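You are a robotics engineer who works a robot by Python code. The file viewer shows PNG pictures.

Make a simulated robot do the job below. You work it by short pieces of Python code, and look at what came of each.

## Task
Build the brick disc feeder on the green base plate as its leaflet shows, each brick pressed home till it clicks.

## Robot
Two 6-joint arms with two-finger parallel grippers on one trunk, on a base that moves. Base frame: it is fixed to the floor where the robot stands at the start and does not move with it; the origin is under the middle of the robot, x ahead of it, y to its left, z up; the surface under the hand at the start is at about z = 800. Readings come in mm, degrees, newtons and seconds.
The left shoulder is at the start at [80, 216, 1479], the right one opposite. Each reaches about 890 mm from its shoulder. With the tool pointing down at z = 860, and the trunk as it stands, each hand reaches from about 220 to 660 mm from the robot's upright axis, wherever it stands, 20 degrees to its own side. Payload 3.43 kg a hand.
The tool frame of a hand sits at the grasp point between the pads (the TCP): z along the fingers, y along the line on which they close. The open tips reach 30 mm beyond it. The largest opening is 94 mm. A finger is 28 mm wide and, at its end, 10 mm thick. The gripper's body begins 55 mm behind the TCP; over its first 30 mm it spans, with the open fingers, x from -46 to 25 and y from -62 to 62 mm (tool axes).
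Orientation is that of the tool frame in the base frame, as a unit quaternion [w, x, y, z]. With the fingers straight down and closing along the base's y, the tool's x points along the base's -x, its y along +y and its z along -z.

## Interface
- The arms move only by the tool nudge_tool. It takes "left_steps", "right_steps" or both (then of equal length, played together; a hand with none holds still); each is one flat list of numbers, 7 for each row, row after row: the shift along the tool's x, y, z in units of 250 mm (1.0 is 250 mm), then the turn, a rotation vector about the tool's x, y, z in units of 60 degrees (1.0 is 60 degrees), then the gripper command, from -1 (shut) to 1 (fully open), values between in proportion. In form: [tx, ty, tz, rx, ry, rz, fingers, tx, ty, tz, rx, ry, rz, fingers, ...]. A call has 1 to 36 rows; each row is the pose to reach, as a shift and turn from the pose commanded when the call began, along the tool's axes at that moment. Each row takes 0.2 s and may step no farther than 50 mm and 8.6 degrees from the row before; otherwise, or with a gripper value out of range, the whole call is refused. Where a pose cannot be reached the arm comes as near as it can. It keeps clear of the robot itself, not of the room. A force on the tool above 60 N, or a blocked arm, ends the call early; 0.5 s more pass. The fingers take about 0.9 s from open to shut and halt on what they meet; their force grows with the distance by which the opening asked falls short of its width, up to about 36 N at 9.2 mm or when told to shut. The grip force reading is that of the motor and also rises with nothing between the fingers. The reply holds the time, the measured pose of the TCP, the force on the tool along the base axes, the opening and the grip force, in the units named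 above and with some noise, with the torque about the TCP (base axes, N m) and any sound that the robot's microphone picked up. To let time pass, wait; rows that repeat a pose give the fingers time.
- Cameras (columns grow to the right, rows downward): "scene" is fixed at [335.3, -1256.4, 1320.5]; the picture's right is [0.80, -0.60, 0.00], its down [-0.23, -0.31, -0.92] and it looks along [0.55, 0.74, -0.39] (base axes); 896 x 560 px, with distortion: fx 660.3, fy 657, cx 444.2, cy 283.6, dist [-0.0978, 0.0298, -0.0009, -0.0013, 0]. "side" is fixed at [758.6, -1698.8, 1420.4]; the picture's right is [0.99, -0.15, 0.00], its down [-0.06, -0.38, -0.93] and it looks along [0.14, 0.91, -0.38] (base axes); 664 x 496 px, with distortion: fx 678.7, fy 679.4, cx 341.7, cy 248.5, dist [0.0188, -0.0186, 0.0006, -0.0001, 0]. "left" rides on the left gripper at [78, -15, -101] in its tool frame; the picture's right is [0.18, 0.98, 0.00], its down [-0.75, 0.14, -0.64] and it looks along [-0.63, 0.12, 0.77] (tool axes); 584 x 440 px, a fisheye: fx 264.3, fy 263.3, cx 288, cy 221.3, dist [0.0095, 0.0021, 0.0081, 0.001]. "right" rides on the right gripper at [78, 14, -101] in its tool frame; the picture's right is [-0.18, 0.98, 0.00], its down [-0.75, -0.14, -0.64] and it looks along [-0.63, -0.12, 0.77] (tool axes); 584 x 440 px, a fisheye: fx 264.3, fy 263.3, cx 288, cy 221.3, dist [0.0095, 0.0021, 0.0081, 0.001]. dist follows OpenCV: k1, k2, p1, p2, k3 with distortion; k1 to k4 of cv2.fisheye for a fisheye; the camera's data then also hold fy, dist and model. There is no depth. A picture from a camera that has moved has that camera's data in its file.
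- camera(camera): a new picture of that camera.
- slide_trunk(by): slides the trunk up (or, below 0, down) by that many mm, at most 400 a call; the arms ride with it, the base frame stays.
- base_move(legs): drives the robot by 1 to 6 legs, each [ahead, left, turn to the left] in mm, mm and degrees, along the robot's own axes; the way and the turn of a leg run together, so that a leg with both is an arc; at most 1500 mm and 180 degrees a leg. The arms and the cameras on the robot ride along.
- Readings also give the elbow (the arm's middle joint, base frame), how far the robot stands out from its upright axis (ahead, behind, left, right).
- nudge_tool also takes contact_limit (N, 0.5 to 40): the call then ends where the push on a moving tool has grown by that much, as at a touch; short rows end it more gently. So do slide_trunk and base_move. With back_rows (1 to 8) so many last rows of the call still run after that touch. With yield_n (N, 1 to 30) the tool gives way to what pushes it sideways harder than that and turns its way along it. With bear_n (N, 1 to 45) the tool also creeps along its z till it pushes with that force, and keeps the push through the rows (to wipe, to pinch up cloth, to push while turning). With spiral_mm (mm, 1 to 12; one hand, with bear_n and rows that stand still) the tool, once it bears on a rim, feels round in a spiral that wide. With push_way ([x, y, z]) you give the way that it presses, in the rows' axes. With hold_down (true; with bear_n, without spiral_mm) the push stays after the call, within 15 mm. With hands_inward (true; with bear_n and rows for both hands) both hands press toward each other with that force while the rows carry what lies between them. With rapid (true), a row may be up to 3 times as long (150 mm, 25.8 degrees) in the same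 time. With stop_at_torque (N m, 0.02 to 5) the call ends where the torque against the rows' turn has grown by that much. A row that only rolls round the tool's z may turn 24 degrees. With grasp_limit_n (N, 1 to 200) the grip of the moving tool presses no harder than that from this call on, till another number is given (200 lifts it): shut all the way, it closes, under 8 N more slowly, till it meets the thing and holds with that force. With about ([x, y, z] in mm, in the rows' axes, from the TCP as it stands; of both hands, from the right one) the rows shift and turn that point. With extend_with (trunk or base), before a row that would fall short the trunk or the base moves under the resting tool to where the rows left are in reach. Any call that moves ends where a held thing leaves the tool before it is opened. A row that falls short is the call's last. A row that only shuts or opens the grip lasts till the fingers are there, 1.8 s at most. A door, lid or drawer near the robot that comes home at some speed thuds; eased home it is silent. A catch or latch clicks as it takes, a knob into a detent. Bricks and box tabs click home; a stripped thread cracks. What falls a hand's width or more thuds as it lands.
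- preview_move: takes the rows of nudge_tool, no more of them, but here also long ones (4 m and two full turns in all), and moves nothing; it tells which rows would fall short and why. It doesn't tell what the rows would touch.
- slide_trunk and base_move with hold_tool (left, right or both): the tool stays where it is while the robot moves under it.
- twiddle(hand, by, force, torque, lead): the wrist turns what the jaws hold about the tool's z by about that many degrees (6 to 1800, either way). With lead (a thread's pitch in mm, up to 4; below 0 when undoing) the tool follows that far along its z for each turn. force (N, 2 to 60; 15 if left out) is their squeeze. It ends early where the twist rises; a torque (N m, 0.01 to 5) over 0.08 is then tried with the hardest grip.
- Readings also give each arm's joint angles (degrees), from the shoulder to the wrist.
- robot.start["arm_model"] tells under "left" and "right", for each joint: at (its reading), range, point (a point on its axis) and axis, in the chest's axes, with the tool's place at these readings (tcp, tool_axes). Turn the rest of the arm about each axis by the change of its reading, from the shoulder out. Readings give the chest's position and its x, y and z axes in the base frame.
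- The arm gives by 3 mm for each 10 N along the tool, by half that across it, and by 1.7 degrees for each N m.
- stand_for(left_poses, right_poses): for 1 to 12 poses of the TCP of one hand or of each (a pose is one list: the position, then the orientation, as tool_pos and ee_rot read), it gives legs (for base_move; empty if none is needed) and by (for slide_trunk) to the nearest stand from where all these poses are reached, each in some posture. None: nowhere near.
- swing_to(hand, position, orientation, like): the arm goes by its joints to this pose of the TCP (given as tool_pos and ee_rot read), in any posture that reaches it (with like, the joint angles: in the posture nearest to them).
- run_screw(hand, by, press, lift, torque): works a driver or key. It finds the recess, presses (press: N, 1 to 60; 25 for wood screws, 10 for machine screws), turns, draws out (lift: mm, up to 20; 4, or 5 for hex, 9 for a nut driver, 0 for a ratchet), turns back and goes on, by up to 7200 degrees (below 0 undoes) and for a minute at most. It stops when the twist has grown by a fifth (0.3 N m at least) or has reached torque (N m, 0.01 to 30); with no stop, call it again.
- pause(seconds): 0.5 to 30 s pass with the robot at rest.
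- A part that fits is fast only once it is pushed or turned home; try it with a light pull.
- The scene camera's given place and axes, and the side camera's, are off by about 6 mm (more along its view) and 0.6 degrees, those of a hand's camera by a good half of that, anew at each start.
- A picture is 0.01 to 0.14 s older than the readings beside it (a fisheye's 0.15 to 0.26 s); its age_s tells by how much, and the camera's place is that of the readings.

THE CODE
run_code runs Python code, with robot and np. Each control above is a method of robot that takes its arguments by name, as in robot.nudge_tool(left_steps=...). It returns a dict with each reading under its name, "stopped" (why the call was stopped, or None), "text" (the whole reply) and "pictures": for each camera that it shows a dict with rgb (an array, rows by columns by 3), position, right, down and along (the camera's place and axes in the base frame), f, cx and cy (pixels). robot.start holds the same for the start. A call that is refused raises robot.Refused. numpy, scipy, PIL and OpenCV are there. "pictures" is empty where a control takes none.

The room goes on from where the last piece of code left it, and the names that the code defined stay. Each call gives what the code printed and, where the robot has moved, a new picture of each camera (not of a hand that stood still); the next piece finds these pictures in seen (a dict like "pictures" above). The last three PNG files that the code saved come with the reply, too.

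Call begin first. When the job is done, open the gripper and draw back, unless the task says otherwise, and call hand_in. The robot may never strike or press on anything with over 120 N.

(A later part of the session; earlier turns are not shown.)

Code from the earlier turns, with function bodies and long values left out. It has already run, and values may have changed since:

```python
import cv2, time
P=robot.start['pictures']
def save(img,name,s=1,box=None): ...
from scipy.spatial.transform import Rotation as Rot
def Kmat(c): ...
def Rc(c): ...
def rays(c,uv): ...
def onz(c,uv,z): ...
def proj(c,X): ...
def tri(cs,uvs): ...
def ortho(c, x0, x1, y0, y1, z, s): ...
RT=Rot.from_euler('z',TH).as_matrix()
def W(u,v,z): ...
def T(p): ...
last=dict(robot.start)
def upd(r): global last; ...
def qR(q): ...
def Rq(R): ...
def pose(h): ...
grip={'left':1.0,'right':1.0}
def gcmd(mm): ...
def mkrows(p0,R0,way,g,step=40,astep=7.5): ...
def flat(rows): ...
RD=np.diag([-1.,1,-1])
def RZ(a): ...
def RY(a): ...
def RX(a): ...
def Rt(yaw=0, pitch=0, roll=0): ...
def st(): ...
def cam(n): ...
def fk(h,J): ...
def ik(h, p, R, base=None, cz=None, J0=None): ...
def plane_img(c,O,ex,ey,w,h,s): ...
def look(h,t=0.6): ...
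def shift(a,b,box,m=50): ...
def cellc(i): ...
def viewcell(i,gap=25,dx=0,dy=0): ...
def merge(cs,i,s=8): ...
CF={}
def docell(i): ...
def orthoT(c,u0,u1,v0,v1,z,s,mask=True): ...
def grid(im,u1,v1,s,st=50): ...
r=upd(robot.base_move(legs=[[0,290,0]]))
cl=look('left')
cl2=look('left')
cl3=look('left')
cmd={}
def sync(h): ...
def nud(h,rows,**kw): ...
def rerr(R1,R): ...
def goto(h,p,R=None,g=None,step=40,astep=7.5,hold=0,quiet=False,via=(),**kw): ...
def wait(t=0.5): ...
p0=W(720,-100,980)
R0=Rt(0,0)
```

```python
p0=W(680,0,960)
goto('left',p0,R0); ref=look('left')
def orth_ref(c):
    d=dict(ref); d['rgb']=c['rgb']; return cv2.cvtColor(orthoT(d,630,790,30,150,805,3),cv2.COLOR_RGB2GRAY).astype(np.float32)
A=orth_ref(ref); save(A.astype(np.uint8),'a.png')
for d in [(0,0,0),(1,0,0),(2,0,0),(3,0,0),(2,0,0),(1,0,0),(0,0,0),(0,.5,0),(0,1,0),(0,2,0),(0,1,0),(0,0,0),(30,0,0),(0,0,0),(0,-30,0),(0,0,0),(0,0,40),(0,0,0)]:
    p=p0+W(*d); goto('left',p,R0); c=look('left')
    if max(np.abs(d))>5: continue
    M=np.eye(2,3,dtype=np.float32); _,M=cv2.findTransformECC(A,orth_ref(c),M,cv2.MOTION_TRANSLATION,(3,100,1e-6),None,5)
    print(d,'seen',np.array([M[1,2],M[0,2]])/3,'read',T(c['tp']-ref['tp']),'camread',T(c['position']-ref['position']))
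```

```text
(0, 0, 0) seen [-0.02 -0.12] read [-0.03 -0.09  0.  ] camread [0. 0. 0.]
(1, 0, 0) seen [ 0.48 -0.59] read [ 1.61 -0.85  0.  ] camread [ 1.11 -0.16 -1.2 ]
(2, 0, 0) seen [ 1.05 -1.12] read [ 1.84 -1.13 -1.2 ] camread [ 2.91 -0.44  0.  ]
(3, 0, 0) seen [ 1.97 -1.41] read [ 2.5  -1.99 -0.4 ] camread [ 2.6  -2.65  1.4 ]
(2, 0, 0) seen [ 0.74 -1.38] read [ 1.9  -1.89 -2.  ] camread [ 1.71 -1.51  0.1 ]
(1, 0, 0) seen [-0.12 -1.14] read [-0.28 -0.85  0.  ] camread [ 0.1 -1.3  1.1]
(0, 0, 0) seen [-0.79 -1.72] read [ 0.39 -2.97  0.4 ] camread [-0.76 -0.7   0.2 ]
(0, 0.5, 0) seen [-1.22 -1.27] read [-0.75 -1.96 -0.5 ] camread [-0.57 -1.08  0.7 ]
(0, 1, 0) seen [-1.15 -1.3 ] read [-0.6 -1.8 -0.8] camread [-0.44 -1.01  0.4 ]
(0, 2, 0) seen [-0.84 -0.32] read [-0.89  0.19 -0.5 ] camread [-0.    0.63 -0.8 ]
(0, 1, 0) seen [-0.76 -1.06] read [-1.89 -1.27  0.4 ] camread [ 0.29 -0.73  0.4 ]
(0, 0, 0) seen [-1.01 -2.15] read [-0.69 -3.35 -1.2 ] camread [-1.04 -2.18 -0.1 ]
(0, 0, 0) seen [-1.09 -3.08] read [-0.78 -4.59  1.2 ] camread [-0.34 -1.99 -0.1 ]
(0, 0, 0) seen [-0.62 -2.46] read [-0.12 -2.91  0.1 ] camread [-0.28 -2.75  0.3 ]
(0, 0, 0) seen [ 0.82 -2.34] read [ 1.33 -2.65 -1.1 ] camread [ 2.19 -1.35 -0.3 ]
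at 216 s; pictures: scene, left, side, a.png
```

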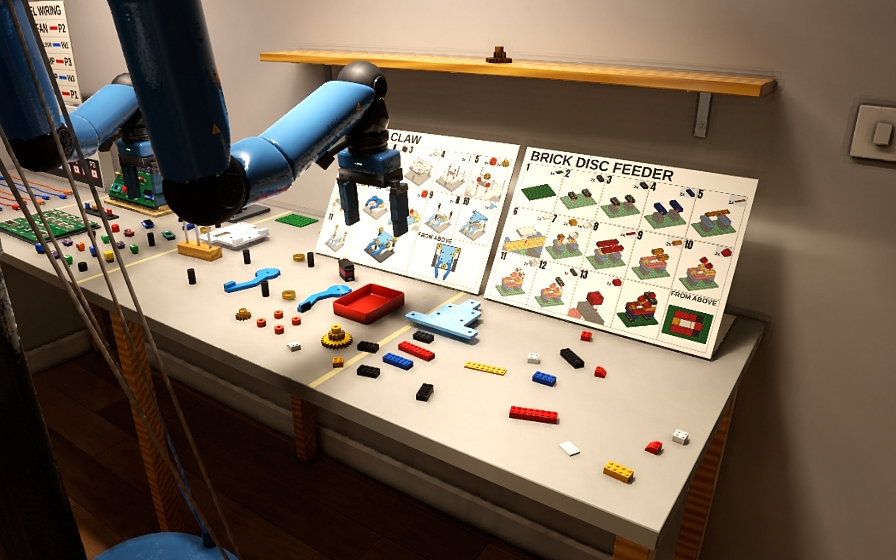

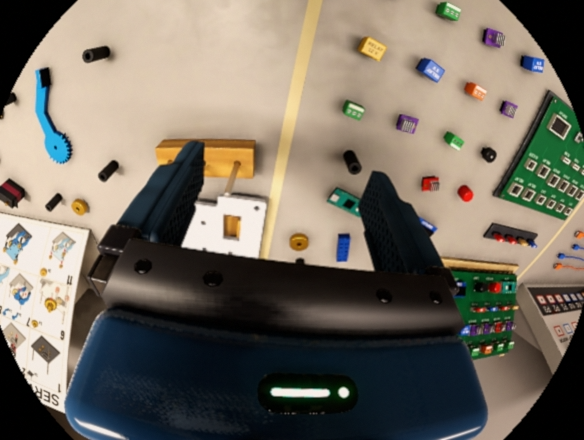

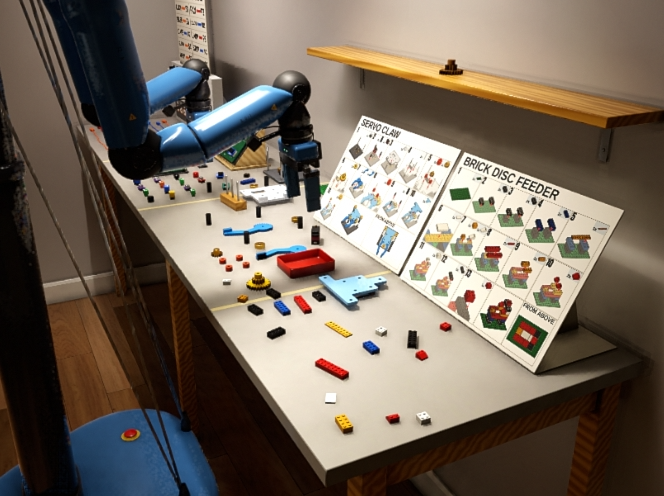

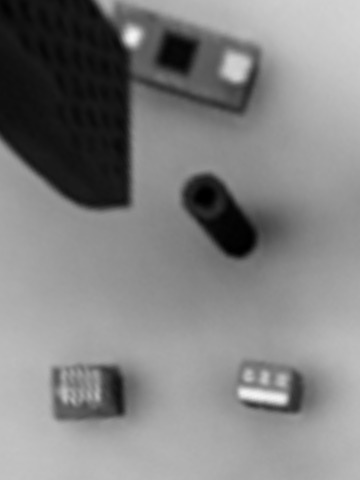

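```python
goto('left',p0,R0); ref=look('left')
def orth_ref(c):
    d=dict(ref); d['rgb']=c['rgb']; return cv2.cvtColor(orthoT(d,625,690,30,150,808,3),cv2.COLOR_RGB2GRAY).astype(np.float32)
A=orth_ref(ref)
for d in [(0,0,0),(0,0,0),(0,0,0),(1,0,0),(2,0,0),(3,0,0),(2,0,0),(1,0,0),(0,0,0),(0,.5,0),(0,1,0),(0,2,0),(0,1,0),(0,0,0),(30,0,0),(0,0,0),(0,-30,0),(0,0,0),(0,0,40),(0,0,0),(0,0,10),(0,0,0),(0,0,10),(0,0,0)]:
    p=p0+W(*d); goto('left',p,R0); c=look('left')
    if max(np.abs(d))>5: continue
    M=np.eye(2,3,dtype=np.float32); _,M=cv2.findTransformECC(A,orth_ref(c),M,cv2.MOTION_TRANSLATION,(3,100,1e-6),None,5)
    s=np.array([M[1,2],M[0,2]])/3
    print(d,'seen-cmd',s-d[:2],'read-seen',T(c['tp']-ref['tp'])[:2]-s,'z',round(c['tp'][2]-ref['tp'][2],1),last['left_joint angles'])
```

```text
(0, 0, 0) seen-cmd [0.02 0.01] read-seen [0.01 0.09] z -0.1 [31.8, 4.2, 0.0, 99.8, 0.1, -104.0, -31.2]
(0, 0, 0) seen-cmd [0.04 0.02] read-seen [-0.01  0.07] z -0.1 [31.8, 4.2, 0.0, 99.8, 0.1, -103.9, -31.2]
(0, 0, 0) seen-cmd [0.03 0.02] read-seen [0.   0.08] z -0.1 [31.8, 4.2, 0.0, 99.8, 0.1, -103.9, -31.2]
(1, 0, 0) seen-cmd [-0.98  0.  ] read-seen [0.01 0.09] z -0.1 [31.8, 4.2, 0.0, 99.8, 0.1, -103.9, -31.2]
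(2, 0, 0) seen-cmd [-1.66  0.36] read-seen [ 0.76 -0.2 ] z 1.0 [31.8, 4.3, 0.0, 99.9, 0.1, -104.1, -31.2]
(3, 0, 0) seen-cmd [-1.94  0.79] read-seen [ 0.58 -0.91] z 0.6 [31.8, 4.4, 0.0, 99.8, 0.1, -104.1, -31.2]
(2, 0, 0) seen-cmd [-2.03  1.37] read-seen [ 0.06 -0.96] z 1.0 [31.9, 4.3, 0.0, 100.0, 0.1, -104.2, -31.3]
(1, 0, 0) seen-cmd [-1.72  0.58] read-seen [1.32 0.28] z 0.8 [31.9, 4.2, 0.0, 100.1, 0.1, -104.1, -31.3]
(0, 0, 0) seen-cmd [-1.86  1.1 ] read-seen [ 0.21 -0.66] z 1.6 [32.1, 4.0, 0.0, 100.4, 0.1, -104.3, -31.4]
(0, 0.5, 0) seen-cmd [-2.34  1.4 ] read-seen [-1.4  -1.08] z 0.7 [32.2, 4.0, 0.0, 100.3, 0.1, -104.2, -31.6]
(0, 1, 0) seen-cmd [-2.39  0.89] read-seen [-1.35 -1.08] z 0.7 [32.2, 4.0, 0.0, 100.3, 0.1, -104.2, -31.6]
(0, 2, 0) seen-cmd [-1.82  1.63] read-seen [ 0.17 -0.66] z 2.4 [32.3, 4.2, 0.0, 100.2, 0.1, -104.3, -31.7]
(0, 1, 0) seen-cmd [-1.87  1.16] read-seen [ 0.54 -0.45] z 0.3 [32.2, 4.1, 0.0, 100.3, 0.1, -104.3, -31.6]
(0, 0, 0) seen-cmd [-2.06  0.72] read-seen [-0.43 -1.26] z 1.4 [32.0, 4.0, 0.0, 100.4, 0.1, -104.3, -31.4]
(0, 0, 0) seen-cmd [-3.36 -1.41] read-seen [-0.18 -1.32] z 1.1 [31.8, 3.7, 0.0, 100.8, 0.1, -104.3, -31.2]
(0, 0, 0) seen-cmd [-0.83  1.11] read-seen [ 0.1  -0.77] z 2.5 [31.9, 4.1, 0.0, 100.4, 0.1, -104.3, -31.3]
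(0, 0, 0) seen-cmd [-0.56  1.18] read-seen [-0.64 -1.94] z 2.5 [31.9, 4.1, 0.0, 100.6, 0.1, -104.5, -31.3]
(0, 0, 0) seen-cmd [-1.05  0.37] read-seen [-0.18 -2.18] z 2.5 [31.8, 4.0, 0.0, 100.7, 0.1, -104.5, -31.2]
(0, 0, 0) seen-cmd [-3.27  1.  ] read-seen [ 0.9  -2.11] z 1.3 [32.1, 3.8, 0.0, 100.8, 0.1, -104.5, -31.5]
at 244 s; pictures: scene, left, side
```

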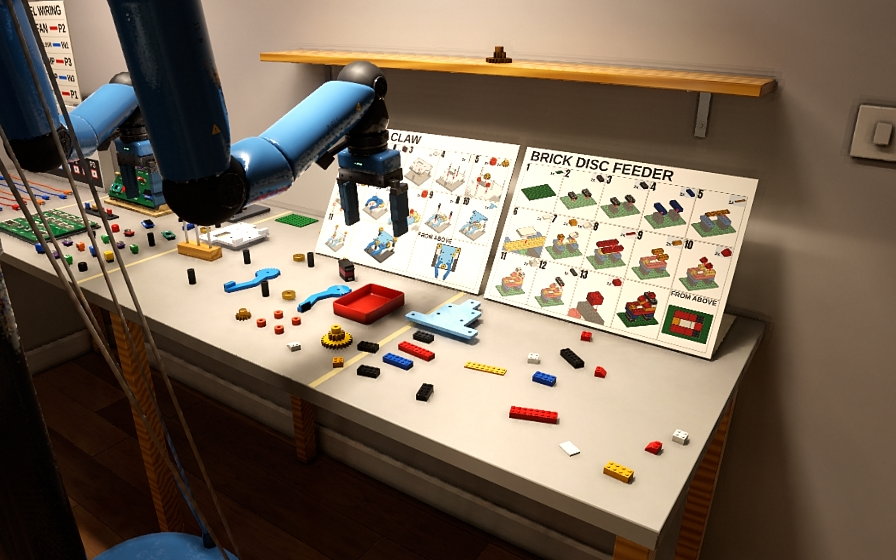

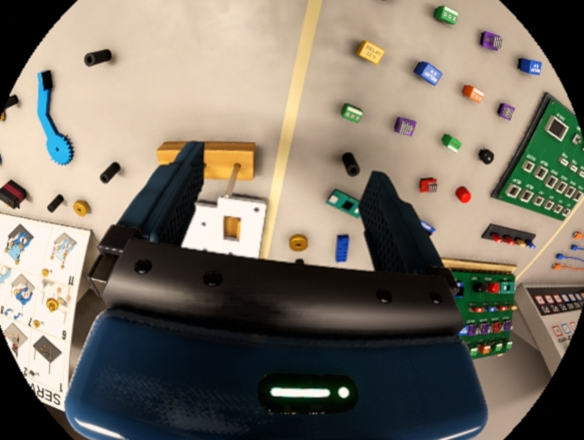

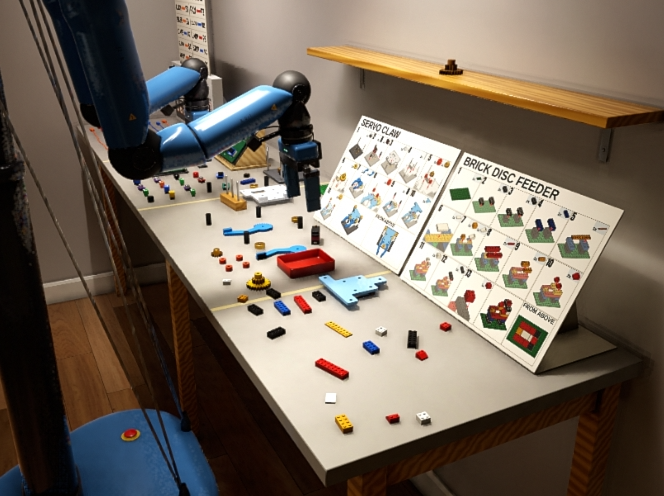

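```python
def chestpose(x,y,dz,pitch,yaw=0):
    C=np.array(last['chest axes']).T; c=np.array(last['chest position'])
    return c+C@np.array([x,y,dz]), C@RZ(yaw)@RY(-pitch)@RD
def park(h):
    s=1 if h=='left' else -1
    p,R=chestpose(480,230*s,-330,55); sync(h); return goto(h,p,R)
print(ik('right',*chestpose(480,-230,-330,55)))
park('right')
goto('left',W(800,60,1060),Rt(10,10))
r=upd(robot.slide_trunk(by=-130)); print(r['stopped']); wait(); sync('left');sync('right')
goto('left',W(835,108,900),Rt(14,0),g=gcmd(50),hold=3); c=look('left'); st()
def local(c,p,z,w=60,s=6):
    q=T(p); return grid(orthoT(c,q[0]-w,q[0]+w,q[1]-w,q[1]+w,z,s),q[0]+w,q[1]+w,s,10 if w<=40 else 20)
save(local(c,W(850,110,0),809.6),'a.png')
```

```text
(array([  3.53, -13.79,   0.  , 138.04,   3.09, -69.34,  -3.11]), 0.0, array([ 303.74, -624.94, 1118.14]))
None
base uv [ 277.55 -413.35] hd -0.4 chest z 1350.1 out [608.0, 387.0, 577.0, 371.0]
left [833.17 107.11 900.6 ] ypr [13.64  0.08  0.14] gap 49.5 gf 0.2 F [-0.1, 0.8, -0.3] J [32.9, 36.9, 0.0, 64.0, -0.2, -100.8, -18.8]
right [ 755.89 -646.33 1017.7 ] ypr [ -0.66 -54.68  -0.06] gap 93.8 gf 0.0 F [0.6, 0.3, -0.3] J [3.2, -13.5, 0.0, 137.8, 2.6, -69.7, -2.7]
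at 253 s; pictures: scene, right, left, side, a.png
```

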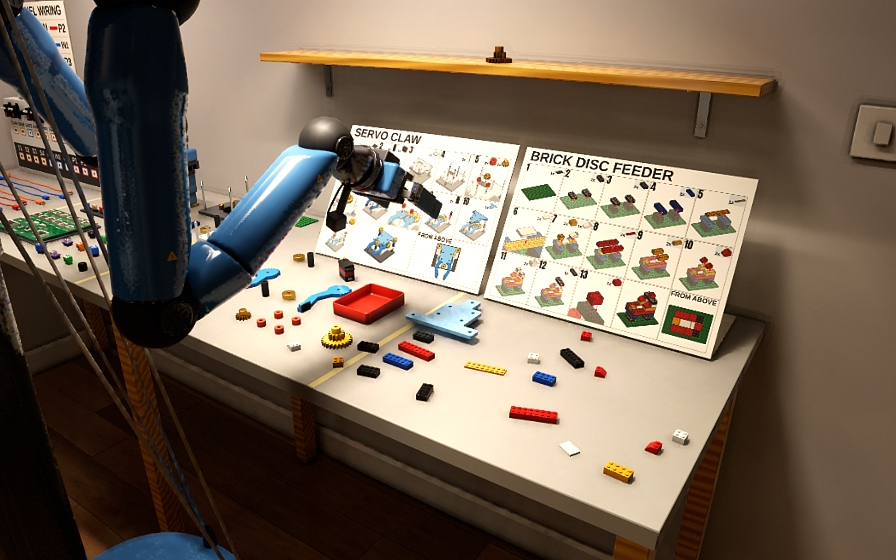

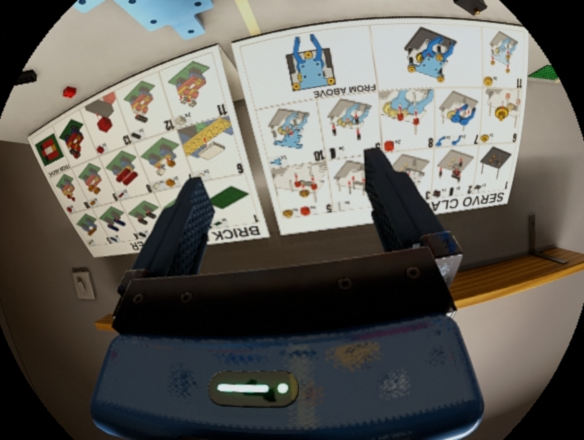

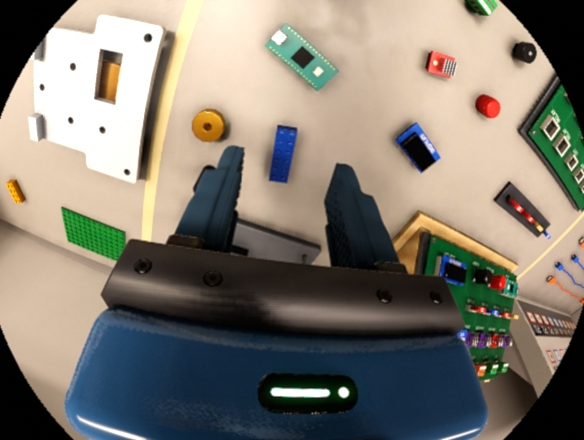

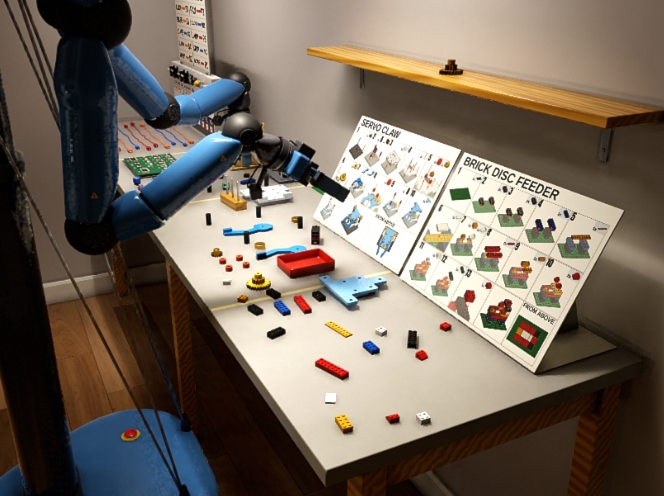

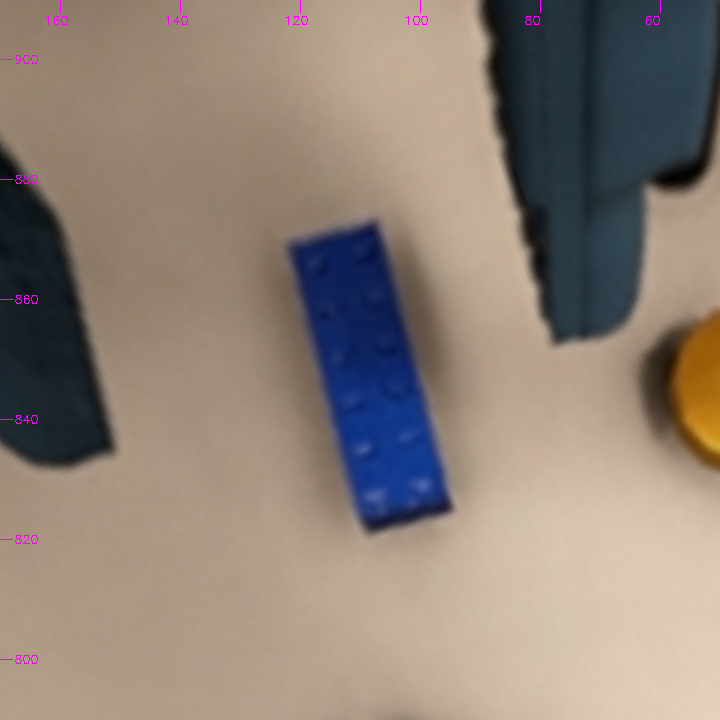

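```python
goto('left',W(847.5,108,850),Rt(15,0),g=gcmd(40),hold=2); c=look('left')
save(local(c,W(850,110,0),809.6,40,8),'a.png')
r=goto('left',W(847.5,108,822),step=2,contact_limit=3,quiet=True); print(r['text'][:700])
r=wait(1); print(T(pose('left')[0]),r['left_force'])
```

```text
time_s: 257.7
left_tool_pos: [772.4, 368.6, 829.7]
left_ee_rot: [-0.001, -0.286, 0.958, 0.002]
left_force: [-0.2, -0.1, 1.0]
left_wrist_torque: [-0.03, -0.02, 0.05]
left_finger_gap: 39.6
left_grasp_force: 0.1
left_joint angles: [32.1, 40.9, 0.0, 44.1, -0.2, -84.9, -16.8]
left_elbow: [571.5, 127.1, 1102.2]
right_tool_pos: [921.3, -375.8, 1018.2]
right_ee_rot: [0.454, -0.136, 0.878, 0.07]
right_force: [-0.5, 0.2, 0.0]
right_wrist_torque: [0.01, -0.01, -0.01]
right_finger_gap: 93.8
right_grasp_force: 0.1
right_joint angles: [3.2, -13.5, 0.0, 137.8, 2.6, -69.7, -2.7]
right_elbow: [486.3, -501.2, 991.9]
left joints allow a turn about the tool's z of: [150.0, -190.0]
trunk travel left (down, up): 
[848.85 108.03 829.7 ] [1.3, -0.4, 0.8]
at 259 s; pictures: scene, left, side, a.png
```

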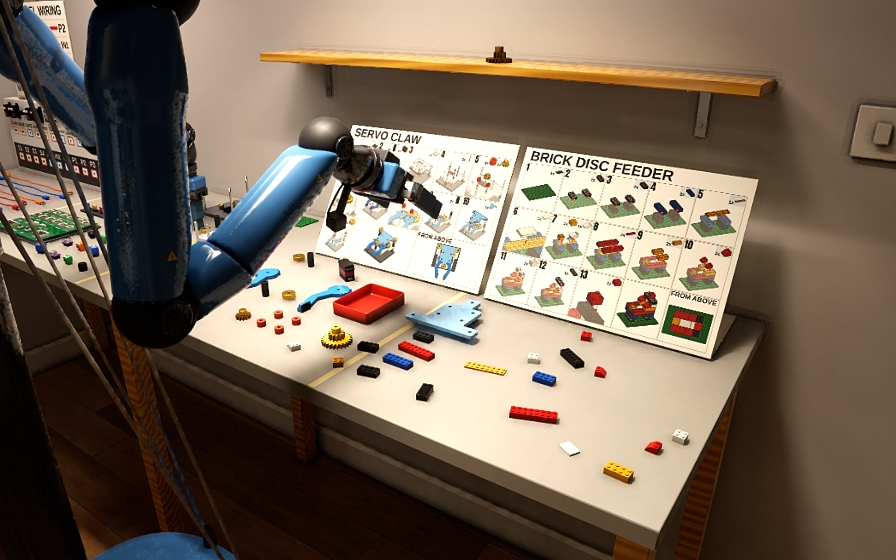

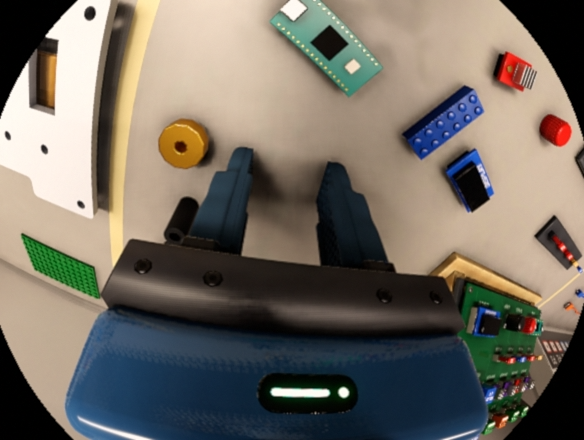

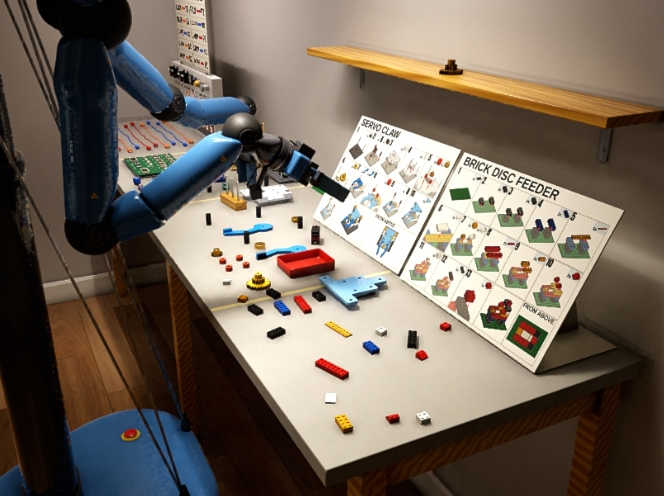

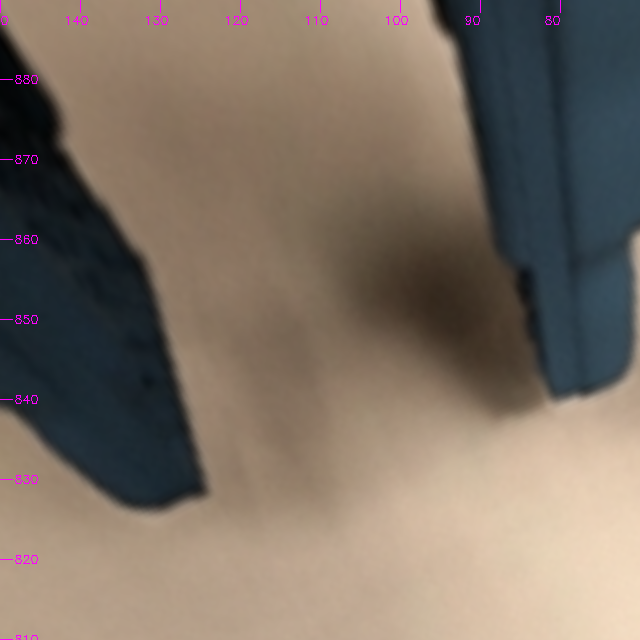

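```python
print(r['text'][-600:])
save(c['rgb'],'b.png',1.5)
goto('left',W(848,108,890),step=15)
goto('left',W(810,170,920),Rt(0,0)); c=look('left'); st()
save(grid(orthoT(c,650,950,0,350,805,3),950,350,3),'a.png')
```

```text
1098.6]
right_tool_pos: [921.6, -375.7, 1018.2]
right_ee_rot: [0.454, -0.136, 0.878, 0.07]
right_force: [0.2, 0.4, -0.5]
right_mean force: [-0.05, 0.17, -0.05]
right_wrist_torque: [-0.02, 0.0, 0.0]
right_finger_gap: 93.8
right_grasp_force: 0.0
right_joint angles: [3.2, -13.5, 0.0, 137.8, 2.6, -69.7, -2.7]
right_elbow: [486.3, -501.2, 991.9]
trunk travel left (down, up): [-681.0, 159.0]
robot x, y, heading: [393.3, -305.3, 17.9]
stands out: [622.0, 387.0, 577.0, 371.0]
chest position: [391.3, -305.3, 1350.1]
chest axes: [[0.9516, 0.3075, -0.0002], [-0.3075, 0.9516, 0.0001], [0.0002, 0.0, 1.0]]
base uv [ 277.55 -413.35] hd -0.4 chest z 1350.1 out [582.0, 387.0, 640.0, 371.0]
left [808.98 171.25 918.6 ] ypr [ 0.46 -0.23 -0.04] gap 39.6 gf 0.1 F [0.6, -1.5, 0.3] J [39.7, 40.4, 0.0, 61.0, 0.1, -101.1, -38.9]
right [ 756.52 -645.06 1019.8 ] ypr [ -0.66 -54.68  -0.06] gap 93.8 gf 0.0 F [-0.1, -0.3, 0.5] J [3.2, -13.5, 0.0, 137.8, 2.6, -69.7, -2.7]
at 262 s; pictures: scene, left, side, b.png, a.png
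```

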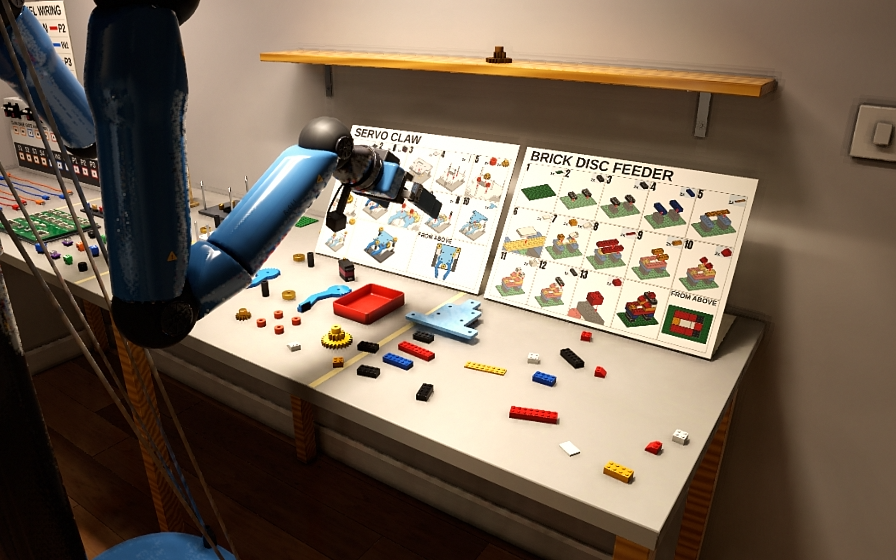

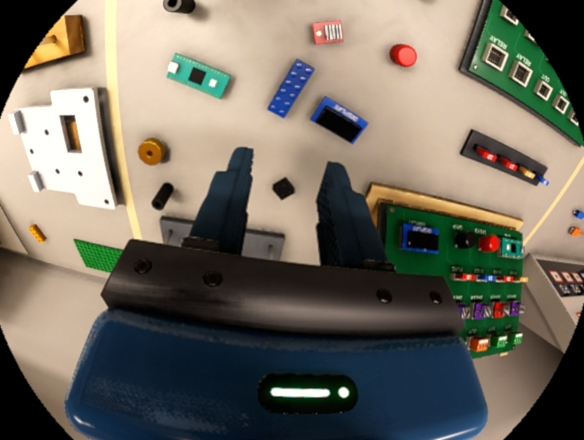

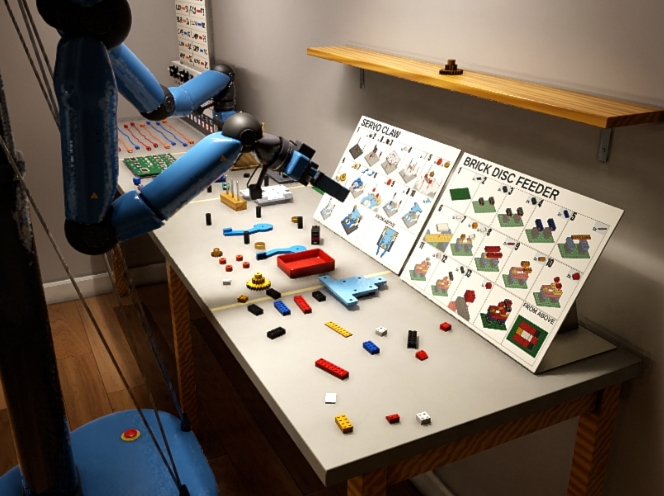

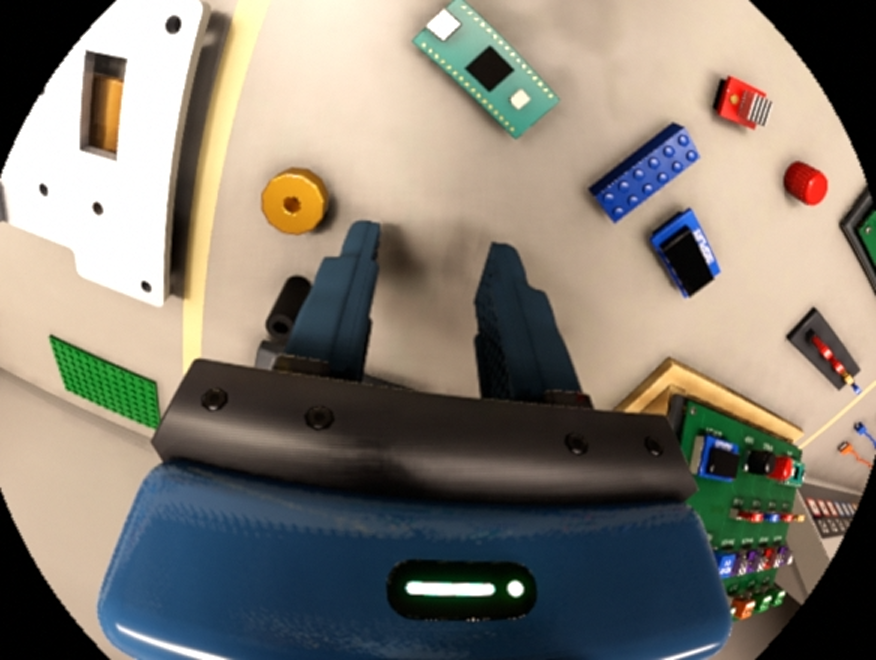

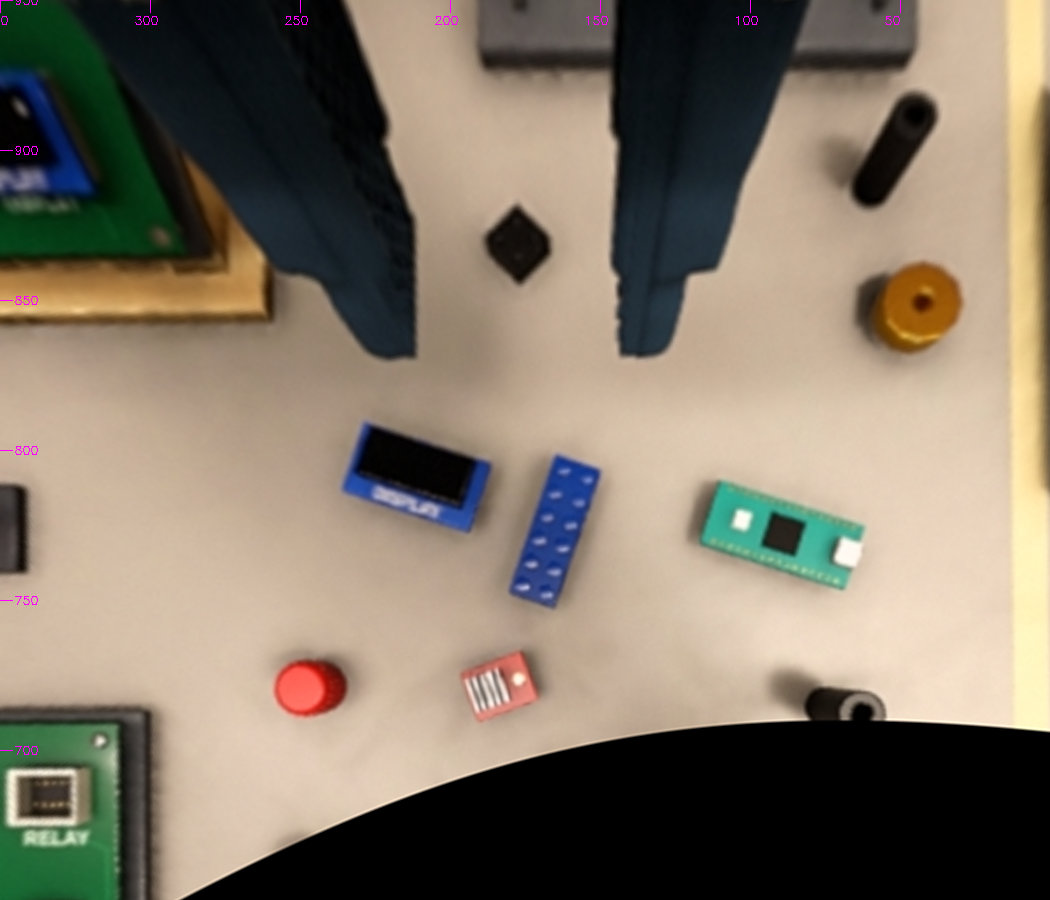

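```python
from scipy.spatial import ConvexHull
def convex(V):
    V=np.array(V,float); E=ConvexHull(V).equations; E=np.unique(np.round(E,6),axis=0); return dict(V=V,N=E[:,:3],D=E[:,3])
def boxs(x0,x1,y0,y1,z0,z1): return convex([(x,y,z) for x in(x0,x1) for y in(y0,y1) for z in(z0,z1)])
STUDH=1.7
STUD=convex([(2.45*np.cos(a),2.45*np.sin(a),z) for a in np.arange(12)*np.pi/6 for z in(0,STUDH)])
def moved(s,t): return dict(V=s['V']+t,N=s['N'],D=s['D']-s['N']@np.array(t,float))
def shape(nx,ny,h=9.6,kind='b',lip=1.7):
    a,b=nx*4-.1,ny*4-.1
    if kind=='s':
        body=convex([(x,y,z) for x,z in[(-a,0),(-a,lip),(a-7.9,h),(a,h),(a,0)] for y in(-b,b)])
        st_=[(nx*4-4,(j-(ny-1)/2)*8) for j in range(ny)]
    else:
        body=boxs(-a,a,-b,b,0,h); st_=[] if kind=='t' else [((i-(nx-1)/2)*8,(j-(ny-1)/2)*8) for i in range(nx) for j in range(ny)]
    return dict(body=body,studs=[moved(STUD,(x,y,h)) for x,y in st_],nx=nx,ny=ny,h=h,kind=kind)
SH={'22':shape(2,2),'24':shape(4,2),'26':shape(6,2),'28':shape(8,2),'p28':shape(8,2,3.2),'t23':shape(3,2,3.2,'t'),'s23':shape(3,2,9.6,'s'),'s22':shape(2,2,9.6,'s'),'base':shape(12,8,3.2)}
# camera in the tool frame
def camtool(c):
    return dict(c,position=c['tR'].T@(c['position']-c['tp']),right=c['tR'].T@c['right'],down=c['tR'].T@c['down'],along=c['tR'].T@c['along'])
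CT={}
for h,s in(('left',-1),('right',1)):
    cs=[x for x in ([cl,cl2,cl3,ref,c] if h=='left' else sum(CF.values(),[]))]
    ts=[camtool(x) for x in cs]
    p=np.mean([t['position'] for t in ts],0); R=Rot.from_matrix([Rc(t) for t in ts]).mean().as_matrix()
    CT[h]=(p,R); print(h,p,np.std([t['position'] for t in ts],0),R.T)
def tcam(c,h):
    p,R=CT[h]; return dict(c,position=p,right=R[:,0],down=R[:,1],along=R[:,2])
def wcam(c,h,tp=None,tR=None):
    p,R=CT[h]; tp=c['tp'] if tp is None else tp; tR=c['tR'] if tR is None else tR; Q=tR@R
    return dict(c,position=tp+tR@p,right=Q[:,0],down=Q[:,1],along=Q[:,2])
tc=tcam(c,'left')
print(onz(tc,[(253,149),(329,162)],30))
def drawpts(c,X,box,s,im=None,col=(255,255,0)):
    if im is None: im=cv2.resize(c['rgb'][box[1]:box[3],box[0]:box[2]],None,fx=s,fy=s,interpolation=cv2.INTER_CUBIC)
    for u,v in proj(c,X): cv2.circle(im,(int((u-box[0]+.5)*s),int((v-box[1]+.5)*s)),1,col,-1)
    return im
X=[(x,y*(19.8+t),z) for y in(-1,1) for x in (14,-14) for t in (0,10) for z in np.arange(30,-55,-2.5)]
im=drawpts(tc,X,(170,120,410,290),5); im=(255*(im/255.)**0.6).astype(np.uint8); save(im,'a.png')
```

```text
left [  77.49  -14.75 -101.75] [1.13 0.67 0.62] [[ 0.18  0.98 -0.  ]
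 [-0.75  0.14 -0.64]
 [-0.63  0.12  0.77]]
right [  78.13   14.32 -100.87] [0.81 0.88 0.91] [[-0.18  0.98 -0.  ]
 [-0.75 -0.14 -0.64]
 [-0.63 -0.12  0.77]]
[[ 15.91 -22.46  30.  ]
 [ 15.79  20.17  30.  ]]
at 262 s; pictures: a.png
```

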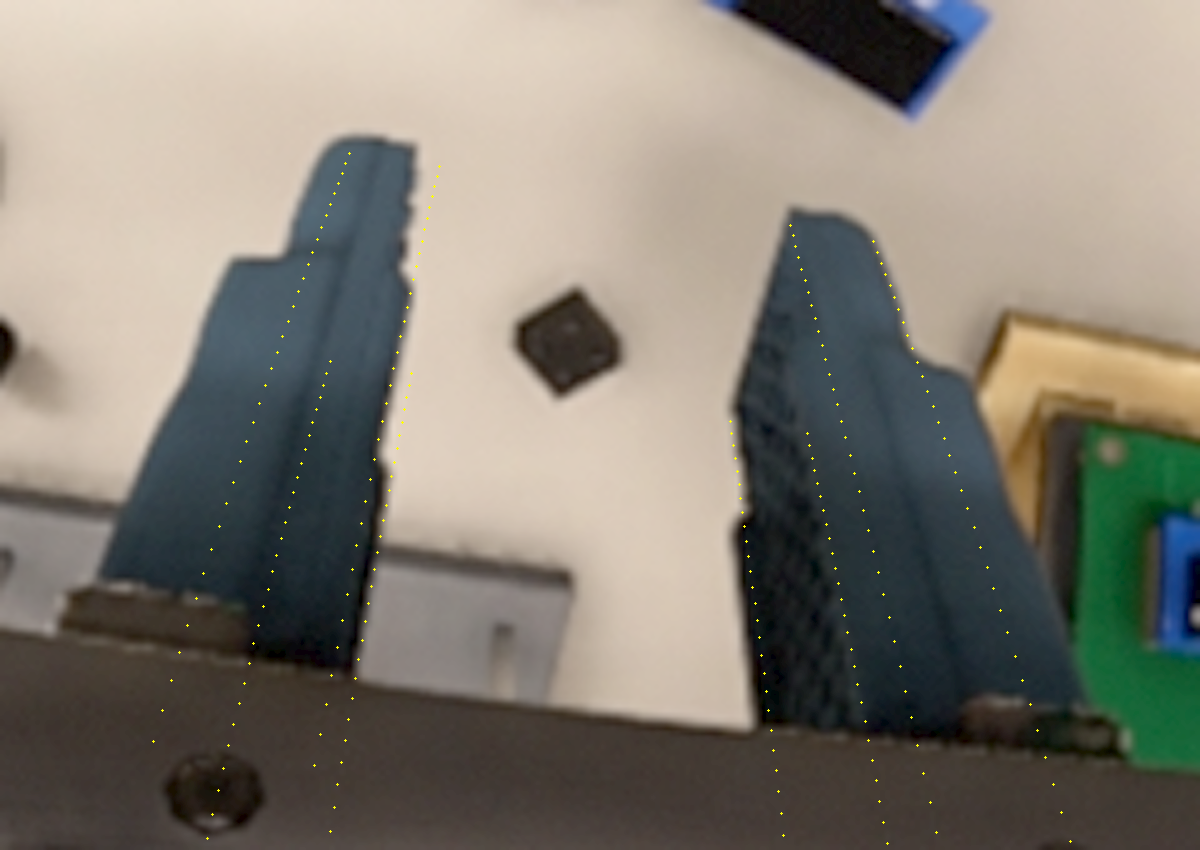

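```python
SS=3
def raygrid(c):
    u,v=np.meshgrid((np.arange(584*SS)+.5)/SS-.5,(np.arange(440*SS)+.5)/SS-.5)
    d=dict(c,right=np.array([1.,0,0]),down=np.array([0,1.,0]),along=np.array([0,0,1.]))
    return rays(d,np.c_[u.ravel(),v.ravel()]).reshape(440*SS,584*SS,3).astype(np.float32)
RG=raygrid(c); C0=dict(c,position=np.zeros(3),right=np.array([1.,0,0]),down=np.array([0,1.,0]),along=np.array([0,0,1.])); C0.pop('rgb')
def cast(sol,R,t,box,Z,ID,ids,uv=None):
    # solid in camera frame by R,t
    if uv is None: uv=proj(C0,sol['V']@R.T+t)
    m=1+0.03*np.ptp(uv,axis=0).max()+(0.0006*np.ptp(uv,axis=0).max()**2)
    x0=max(int((uv[:,0].min()-m-box[0])*SS),0);x1=min(int((uv[:,0].max()+m+1-box[0])*SS),Z.shape[1])
    y0=max(int((uv[:,1].min()-m-box[1])*SS),0);y1=min(int((uv[:,1].max()+m+1-box[1])*SS),Z.shape[0])
    if x1<=x0 or y1<=y0: return
    N=(sol['N']@R.T); D=(sol['D']-N@t).astype(np.float32); N=N.astype(np.float32)
    r=RG[box[1]*SS+y0:box[1]*SS+y1,box[0]*SS+x0:box[0]*SS+x1]
    fr=np.where(D>0)[0]; bk=np.where(D<=0)[0]
    if len(fr)==0: return
    q=r@(N/-D[:,None]).T   # 1/t per plane
    qf=q[...,fr]; k=qf.argmin(-1); inv=qf.min(-1)
    hit=(inv>0)&(inv>q[...,bk].max(-1))&(inv>Z[y0:y1,x0:x1])
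    Z[y0:y1,x0:x1][hit]=inv[hit]; ID[y0:y1,x0:x1][hit]=np.asarray(ids)[fr][k[hit]]
def draw(parts,box,Z=None,ID=None,k0=0):
    if Z is None:
        Z=np.zeros(((box[3]-box[1])*SS,(box[2]-box[0])*SS),np.float32); ID=np.zeros(Z.shape,np.int32)
    for k,(sh,R,t) in enumerate(parts):
        o=2+(k+k0)*24; b=sh['body']
        cast(b,R,t,box,Z,ID,o+np.arange(len(b['D'])))
        if sh['studs']:
            top=o+int(np.argmax(b['N'][:,2])); ids=np.where(STUD['N'][:,2]>.9,top,o+8+np.arange(len(STUD['D'])))
            UV=proj(C0,np.concatenate([s['V'] for s in sh['studs']])@R.T+t).reshape(len(sh['studs']),-1,2)
            for s,uv in zip(sh['studs'],UV): cast(s,R,t,box,Z,ID,ids,uv)
    return Z,ID
def fingers(gap,m=0.):
    L=[]
    for s in(-1,1):
        for (t,z0,z1,w) in((10,4,30,14),(15.5,-25,6,14),(21,-56,-12,15)):
            y=sorted([s*(gap/2-m),s*(gap/2+t+m)]); L.append(boxs(-w-m,w+m,y[0],y[1],z0,z1+m))
    L.append(boxs(-46,27,-65,65,-90,-53))
    return L
def tocam(h,R,t): p,Q=CT[h]; return Q.T@R,Q.T@(t-p)   # tool frame -> camera frame
def down(a,sig):
    a=cv2.resize(a,(a.shape[1]//SS,a.shape[0]//SS),interpolation=cv2.INTER_AREA)
    return cv2.GaussianBlur(a,(0,0),sig)
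PSF={'left':0.65,'right':0.75}
def colors(ID,I,Wt,sig,n,loc):
    ids=ID[1::SS,1::SS]; w=Wt.ravel(); 
    Iu=np.repeat(np.repeat(I,SS,0),SS,1); Wu=np.repeat(np.repeat(Wt,SS,0),SS,1).ravel(); f=ID.ravel()
    cnt=np.bincount(f,Wu,n)+2
    def gm(A): return np.stack([np.bincount(f,A[...,j].ravel()*Wu,n)/cnt for j in range(3)],1).astype(np.float32)
    mean=I[Wt>0].mean(0); col=gm(Iu-mean)+mean
    for i in range(5):
        r=I-down(col[ID],sig); col=np.clip(col+1.3*gm(np.repeat(np.repeat(r,SS,0),SS,1)),0,255).astype(np.float32)
    M=down(col[ID],sig); add=np.zeros_like(I)
    if loc:
        r=I-M
        for g in np.where(cnt>SS*SS*40)[0]:
            m=down((ID==g).astype(np.float32),sig); w2=np.clip((m-0.6)/0.4,0,1)**2*Wt
            add+=m[...,None]*cv2.GaussianBlur(r*w2[...,None],(0,0),loc)/(cv2.GaussianBlur(w2,(0,0),loc)[...,None]+0.02)
    return col,add
def fit(c,h,fn,x0,steps,static=(),gap=None,pad=7,stages=((2.0,0,4),(1.0,5,3),(0,3,4)),prior=None,ignore=(),box=None,fm=1.2,edge=None,show=None):
    # fn(x)-> list of (shape,R,t) in the tool frame
    x=np.array(x0,float); steps=np.array(steps,float)
    cv=lambda L:[(s,*tocam(h,R,t)) for s,R,t in L]
    if box is None:
        uv=np.concatenate([proj(C0,s['body']['V']@R.T+t) for s,R,t in cv(fn(x))])
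        box=(max(int(uv[:,0].min())-pad,0),max(int(uv[:,1].min())-pad,0),min(int(uv[:,0].max())+pad+1,584),min(int(uv[:,1].max())+pad+1,440))
    I0=c['rgb'][box[1]:box[3],box[0]:box[2]].astype(np.float32); I0=255*(I0/255)**0.8
    nm=len(fn(x)); Zs,IDs=draw(cv(static),box,k0=nm); n=2+24*(nm+len(static))
    Z,ID=draw(cv(fn(x)),box,Zs.copy(),IDs.copy())
    near=(ID>=2)&(ID<2+24*nm)
    Ri,ti=tocam(h,np.eye(3),np.zeros(3))
    if gap is not None:
        for s in fingers(gap,fm): cast(s,Ri,ti,box,Z,ID,np.ones(6,int))
    for s,R,t in cv(ignore): cast(s,R,t,box,Z,ID,np.ones(len(s['D']),int))
    W0=(down((ID==1).astype(np.float32),0.7)<0.05).astype(np.float32)
    W0*=cv2.dilate((down(near.astype(np.float32),.5)>.3).astype(np.uint8),cv2.getStructuringElement(cv2.MORPH_ELLIPSE,(2*pad+1,2*pad+1)))
    rend=lambda x:draw(cv(fn(x)),box,Zs.copy(),IDs.copy())[1]
    for bl,loc,its in stages:
        if bl:
            wb=cv2.GaussianBlur(W0,(0,0),bl); I=cv2.GaussianBlur(I0*W0[...,None],(0,0),bl)/(wb[...,None]+1e-4); Wt=W0*(wb>0.8)
        else: I=I0; Wt=W0
        sig=np.hypot(PSF[h],bl); k=1+bl
        for it in range(its):
            ID=rend(x); col,add=colors(ID,I,Wt,sig,n,loc)
            r=I-down(col[ID],sig)-add
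            if it%2==0:
              J=[]
              for j in range(len(x)):
                e=np.zeros(len(x)); e[j]=steps[j]*k
                J.append((down(col[rend(x+e)],sig)-down(col[rend(x-e)],sig))/(2*k))
              J=np.stack(J,-1)
            rn=np.linalg.norm(r,axis=-1); w=Wt/(1+(rn/40)**2)
            Jw=(J*w[...,None,None]).reshape(-1,len(x)); H=Jw.T@J.reshape(-1,len(x))/900.; g=Jw.T@r.ravel()/900.
            if prior is not None:
                pw=(steps/np.array(prior[1],float))**2; H=H+np.diag(pw); g=g+pw*(np.array(prior[0])-x)/steps
            d=np.linalg.solve(H+1e-3*np.eye(len(x)),g)*1.25
            d/=max(1,np.abs(d).max()/(5*k)); x=x+d*steps
    ID=rend(x); col,add=colors(ID,I,Wt,sig,n,loc); M=down(col[ID],sig)+add
    res=dict(x=x,sd=np.sqrt(np.diag(np.linalg.inv(H+1e-3*np.eye(len(x)))))*steps,rms=float(np.sqrt((((I-M)**2).mean(-1)*Wt).sum()/Wt.sum())),box=box,ID=ID,M=M,W=W0,I=I0,last=d*steps,col=col)
    mv=(ID[1::SS,1::SS]>=2)&(ID[1::SS,1::SS]<2+24*nm)&(W0>0)
    res['rgb']=np.median(c['rgb'][box[1]:box[3],box[0]:box[2]][mv],axis=0) if mv.any() else None
    return res
def vis(res,size=420):
    I=res['I'];s=max(2,int(size/max(I.shape[:2])))
    a=cv2.resize(I,None,fx=s,fy=s,interpolation=cv2.INTER_CUBIC).clip(0,255); a=255*(a/255)**0.85
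    ID=cv2.resize(res['ID'],a.shape[1::-1],interpolation=cv2.INTER_NEAREST); g=np.where(ID>=2,np.where((ID-2)%24>=8,-((ID-2)//24)-1,ID),0)
    e=np.zeros(ID.shape,bool); e[1:]|=g[1:]!=g[:-1]; e[:,1:]|=g[:,1:]!=g[:,:-1]
    Wm=cv2.resize(res['W'],a.shape[1::-1],interpolation=cv2.INTER_NEAREST)>0
    b=a.copy(); b[e&Wm]=0.4*b[e&Wm]+0.6*np.array((0,255,255)); b[~Wm]*=0.6
    return np.hstack([a,b])[::-1,::-1].astype(np.uint8)
def stack(L):
    w=max(a.shape[1] for a in L); return np.vstack([np.pad(a,((0,4),(0,w-a.shape[1]),(0,0))) for a in L])
def w2t(c,R,t): return c['tR'].T@R,c['tR'].T@(t-c['tp'])
ZT=800.
def locate(c,h,kind,u,v,yaw,gap=None,z=None,**kw):
    z=ZT if z is None else z
    fn=lambda x:[(SH[kind],*w2t(c,RT@RZ(x[2]),W(x[0],x[1],z)))]
    return fit(c,h,fn,[u,v,yaw],[.3,.3,np.degrees(.3/(SH[kind]['nx']*4))],gap=gap,**kw)
t=time.time(); f=locate(c,'left','26',770,167,-15,39.6); print(f['x'],f['sd'],f['rms'],f['last'],f['rgb'],time.time()-t); save(vis(f),'a.png')
```

```text
[772.92 165.56 -18.69] [0.04 0.03 0.11] 12.120798110961914 [ 0.02 -0.01 -0.01] [ 44.  64. 133.] 0.5458214282989502
at 262 s; pictures: a.png
```

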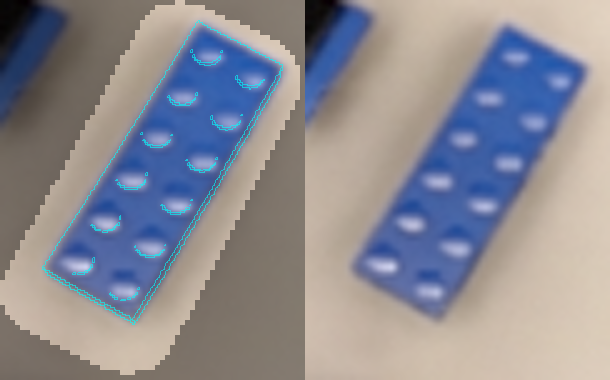

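```python
def servo_to(h,c,p,R=None,**kw):
    # move so that the tool, measured as in picture c, comes to p (world)
    pc,Rc_=cmd[h]
    return goto(h,pc+(np.array(p)-c['tp']),Rc_ if R is None else R@c['tR'].T@Rc_,**kw)
def gap(h): return last[h+'_finger_gap']
def graspxy(x,off=(0,0)): return RT@(np.array([x[0],x[1],0])+RZ(x[2])@np.array([off[0],off[1],0]))
x=f['x']
p=graspxy(x,(-5,0));p[2]=870
goto('left',p,Rt(x[2]),g=gcmd(27),step=20,hold=2); c=look('left'); f=locate(c,'left','26',*x,gap('left')); x=f['x']; print(x,f['rms'],f['rgb']); v1=vis(f)
p=graspxy(x,(-5,0));p[2]=850
servo_to('left',c,p,Rt(x[2]),step=10); c=look('left'); f=locate(c,'left','26',*x,gap('left')); x=f['x']; print(x,f['rms'],f['rgb'],c['tR'].T@(graspxy(x)+[0,0,800]-c['tp']))
save(stack([v1,vis(f)]),'a.png')
```

```text
[771.36 166.53 -18.43] 8.851184844970703 [15. 36. 85.]
[769.95 167.98 -18.3 ] 12.713418960571289 [13. 30. 73.] [-3.07 -1.44 51.19]
at 266 s; pictures: scene, left, side, a.png
```

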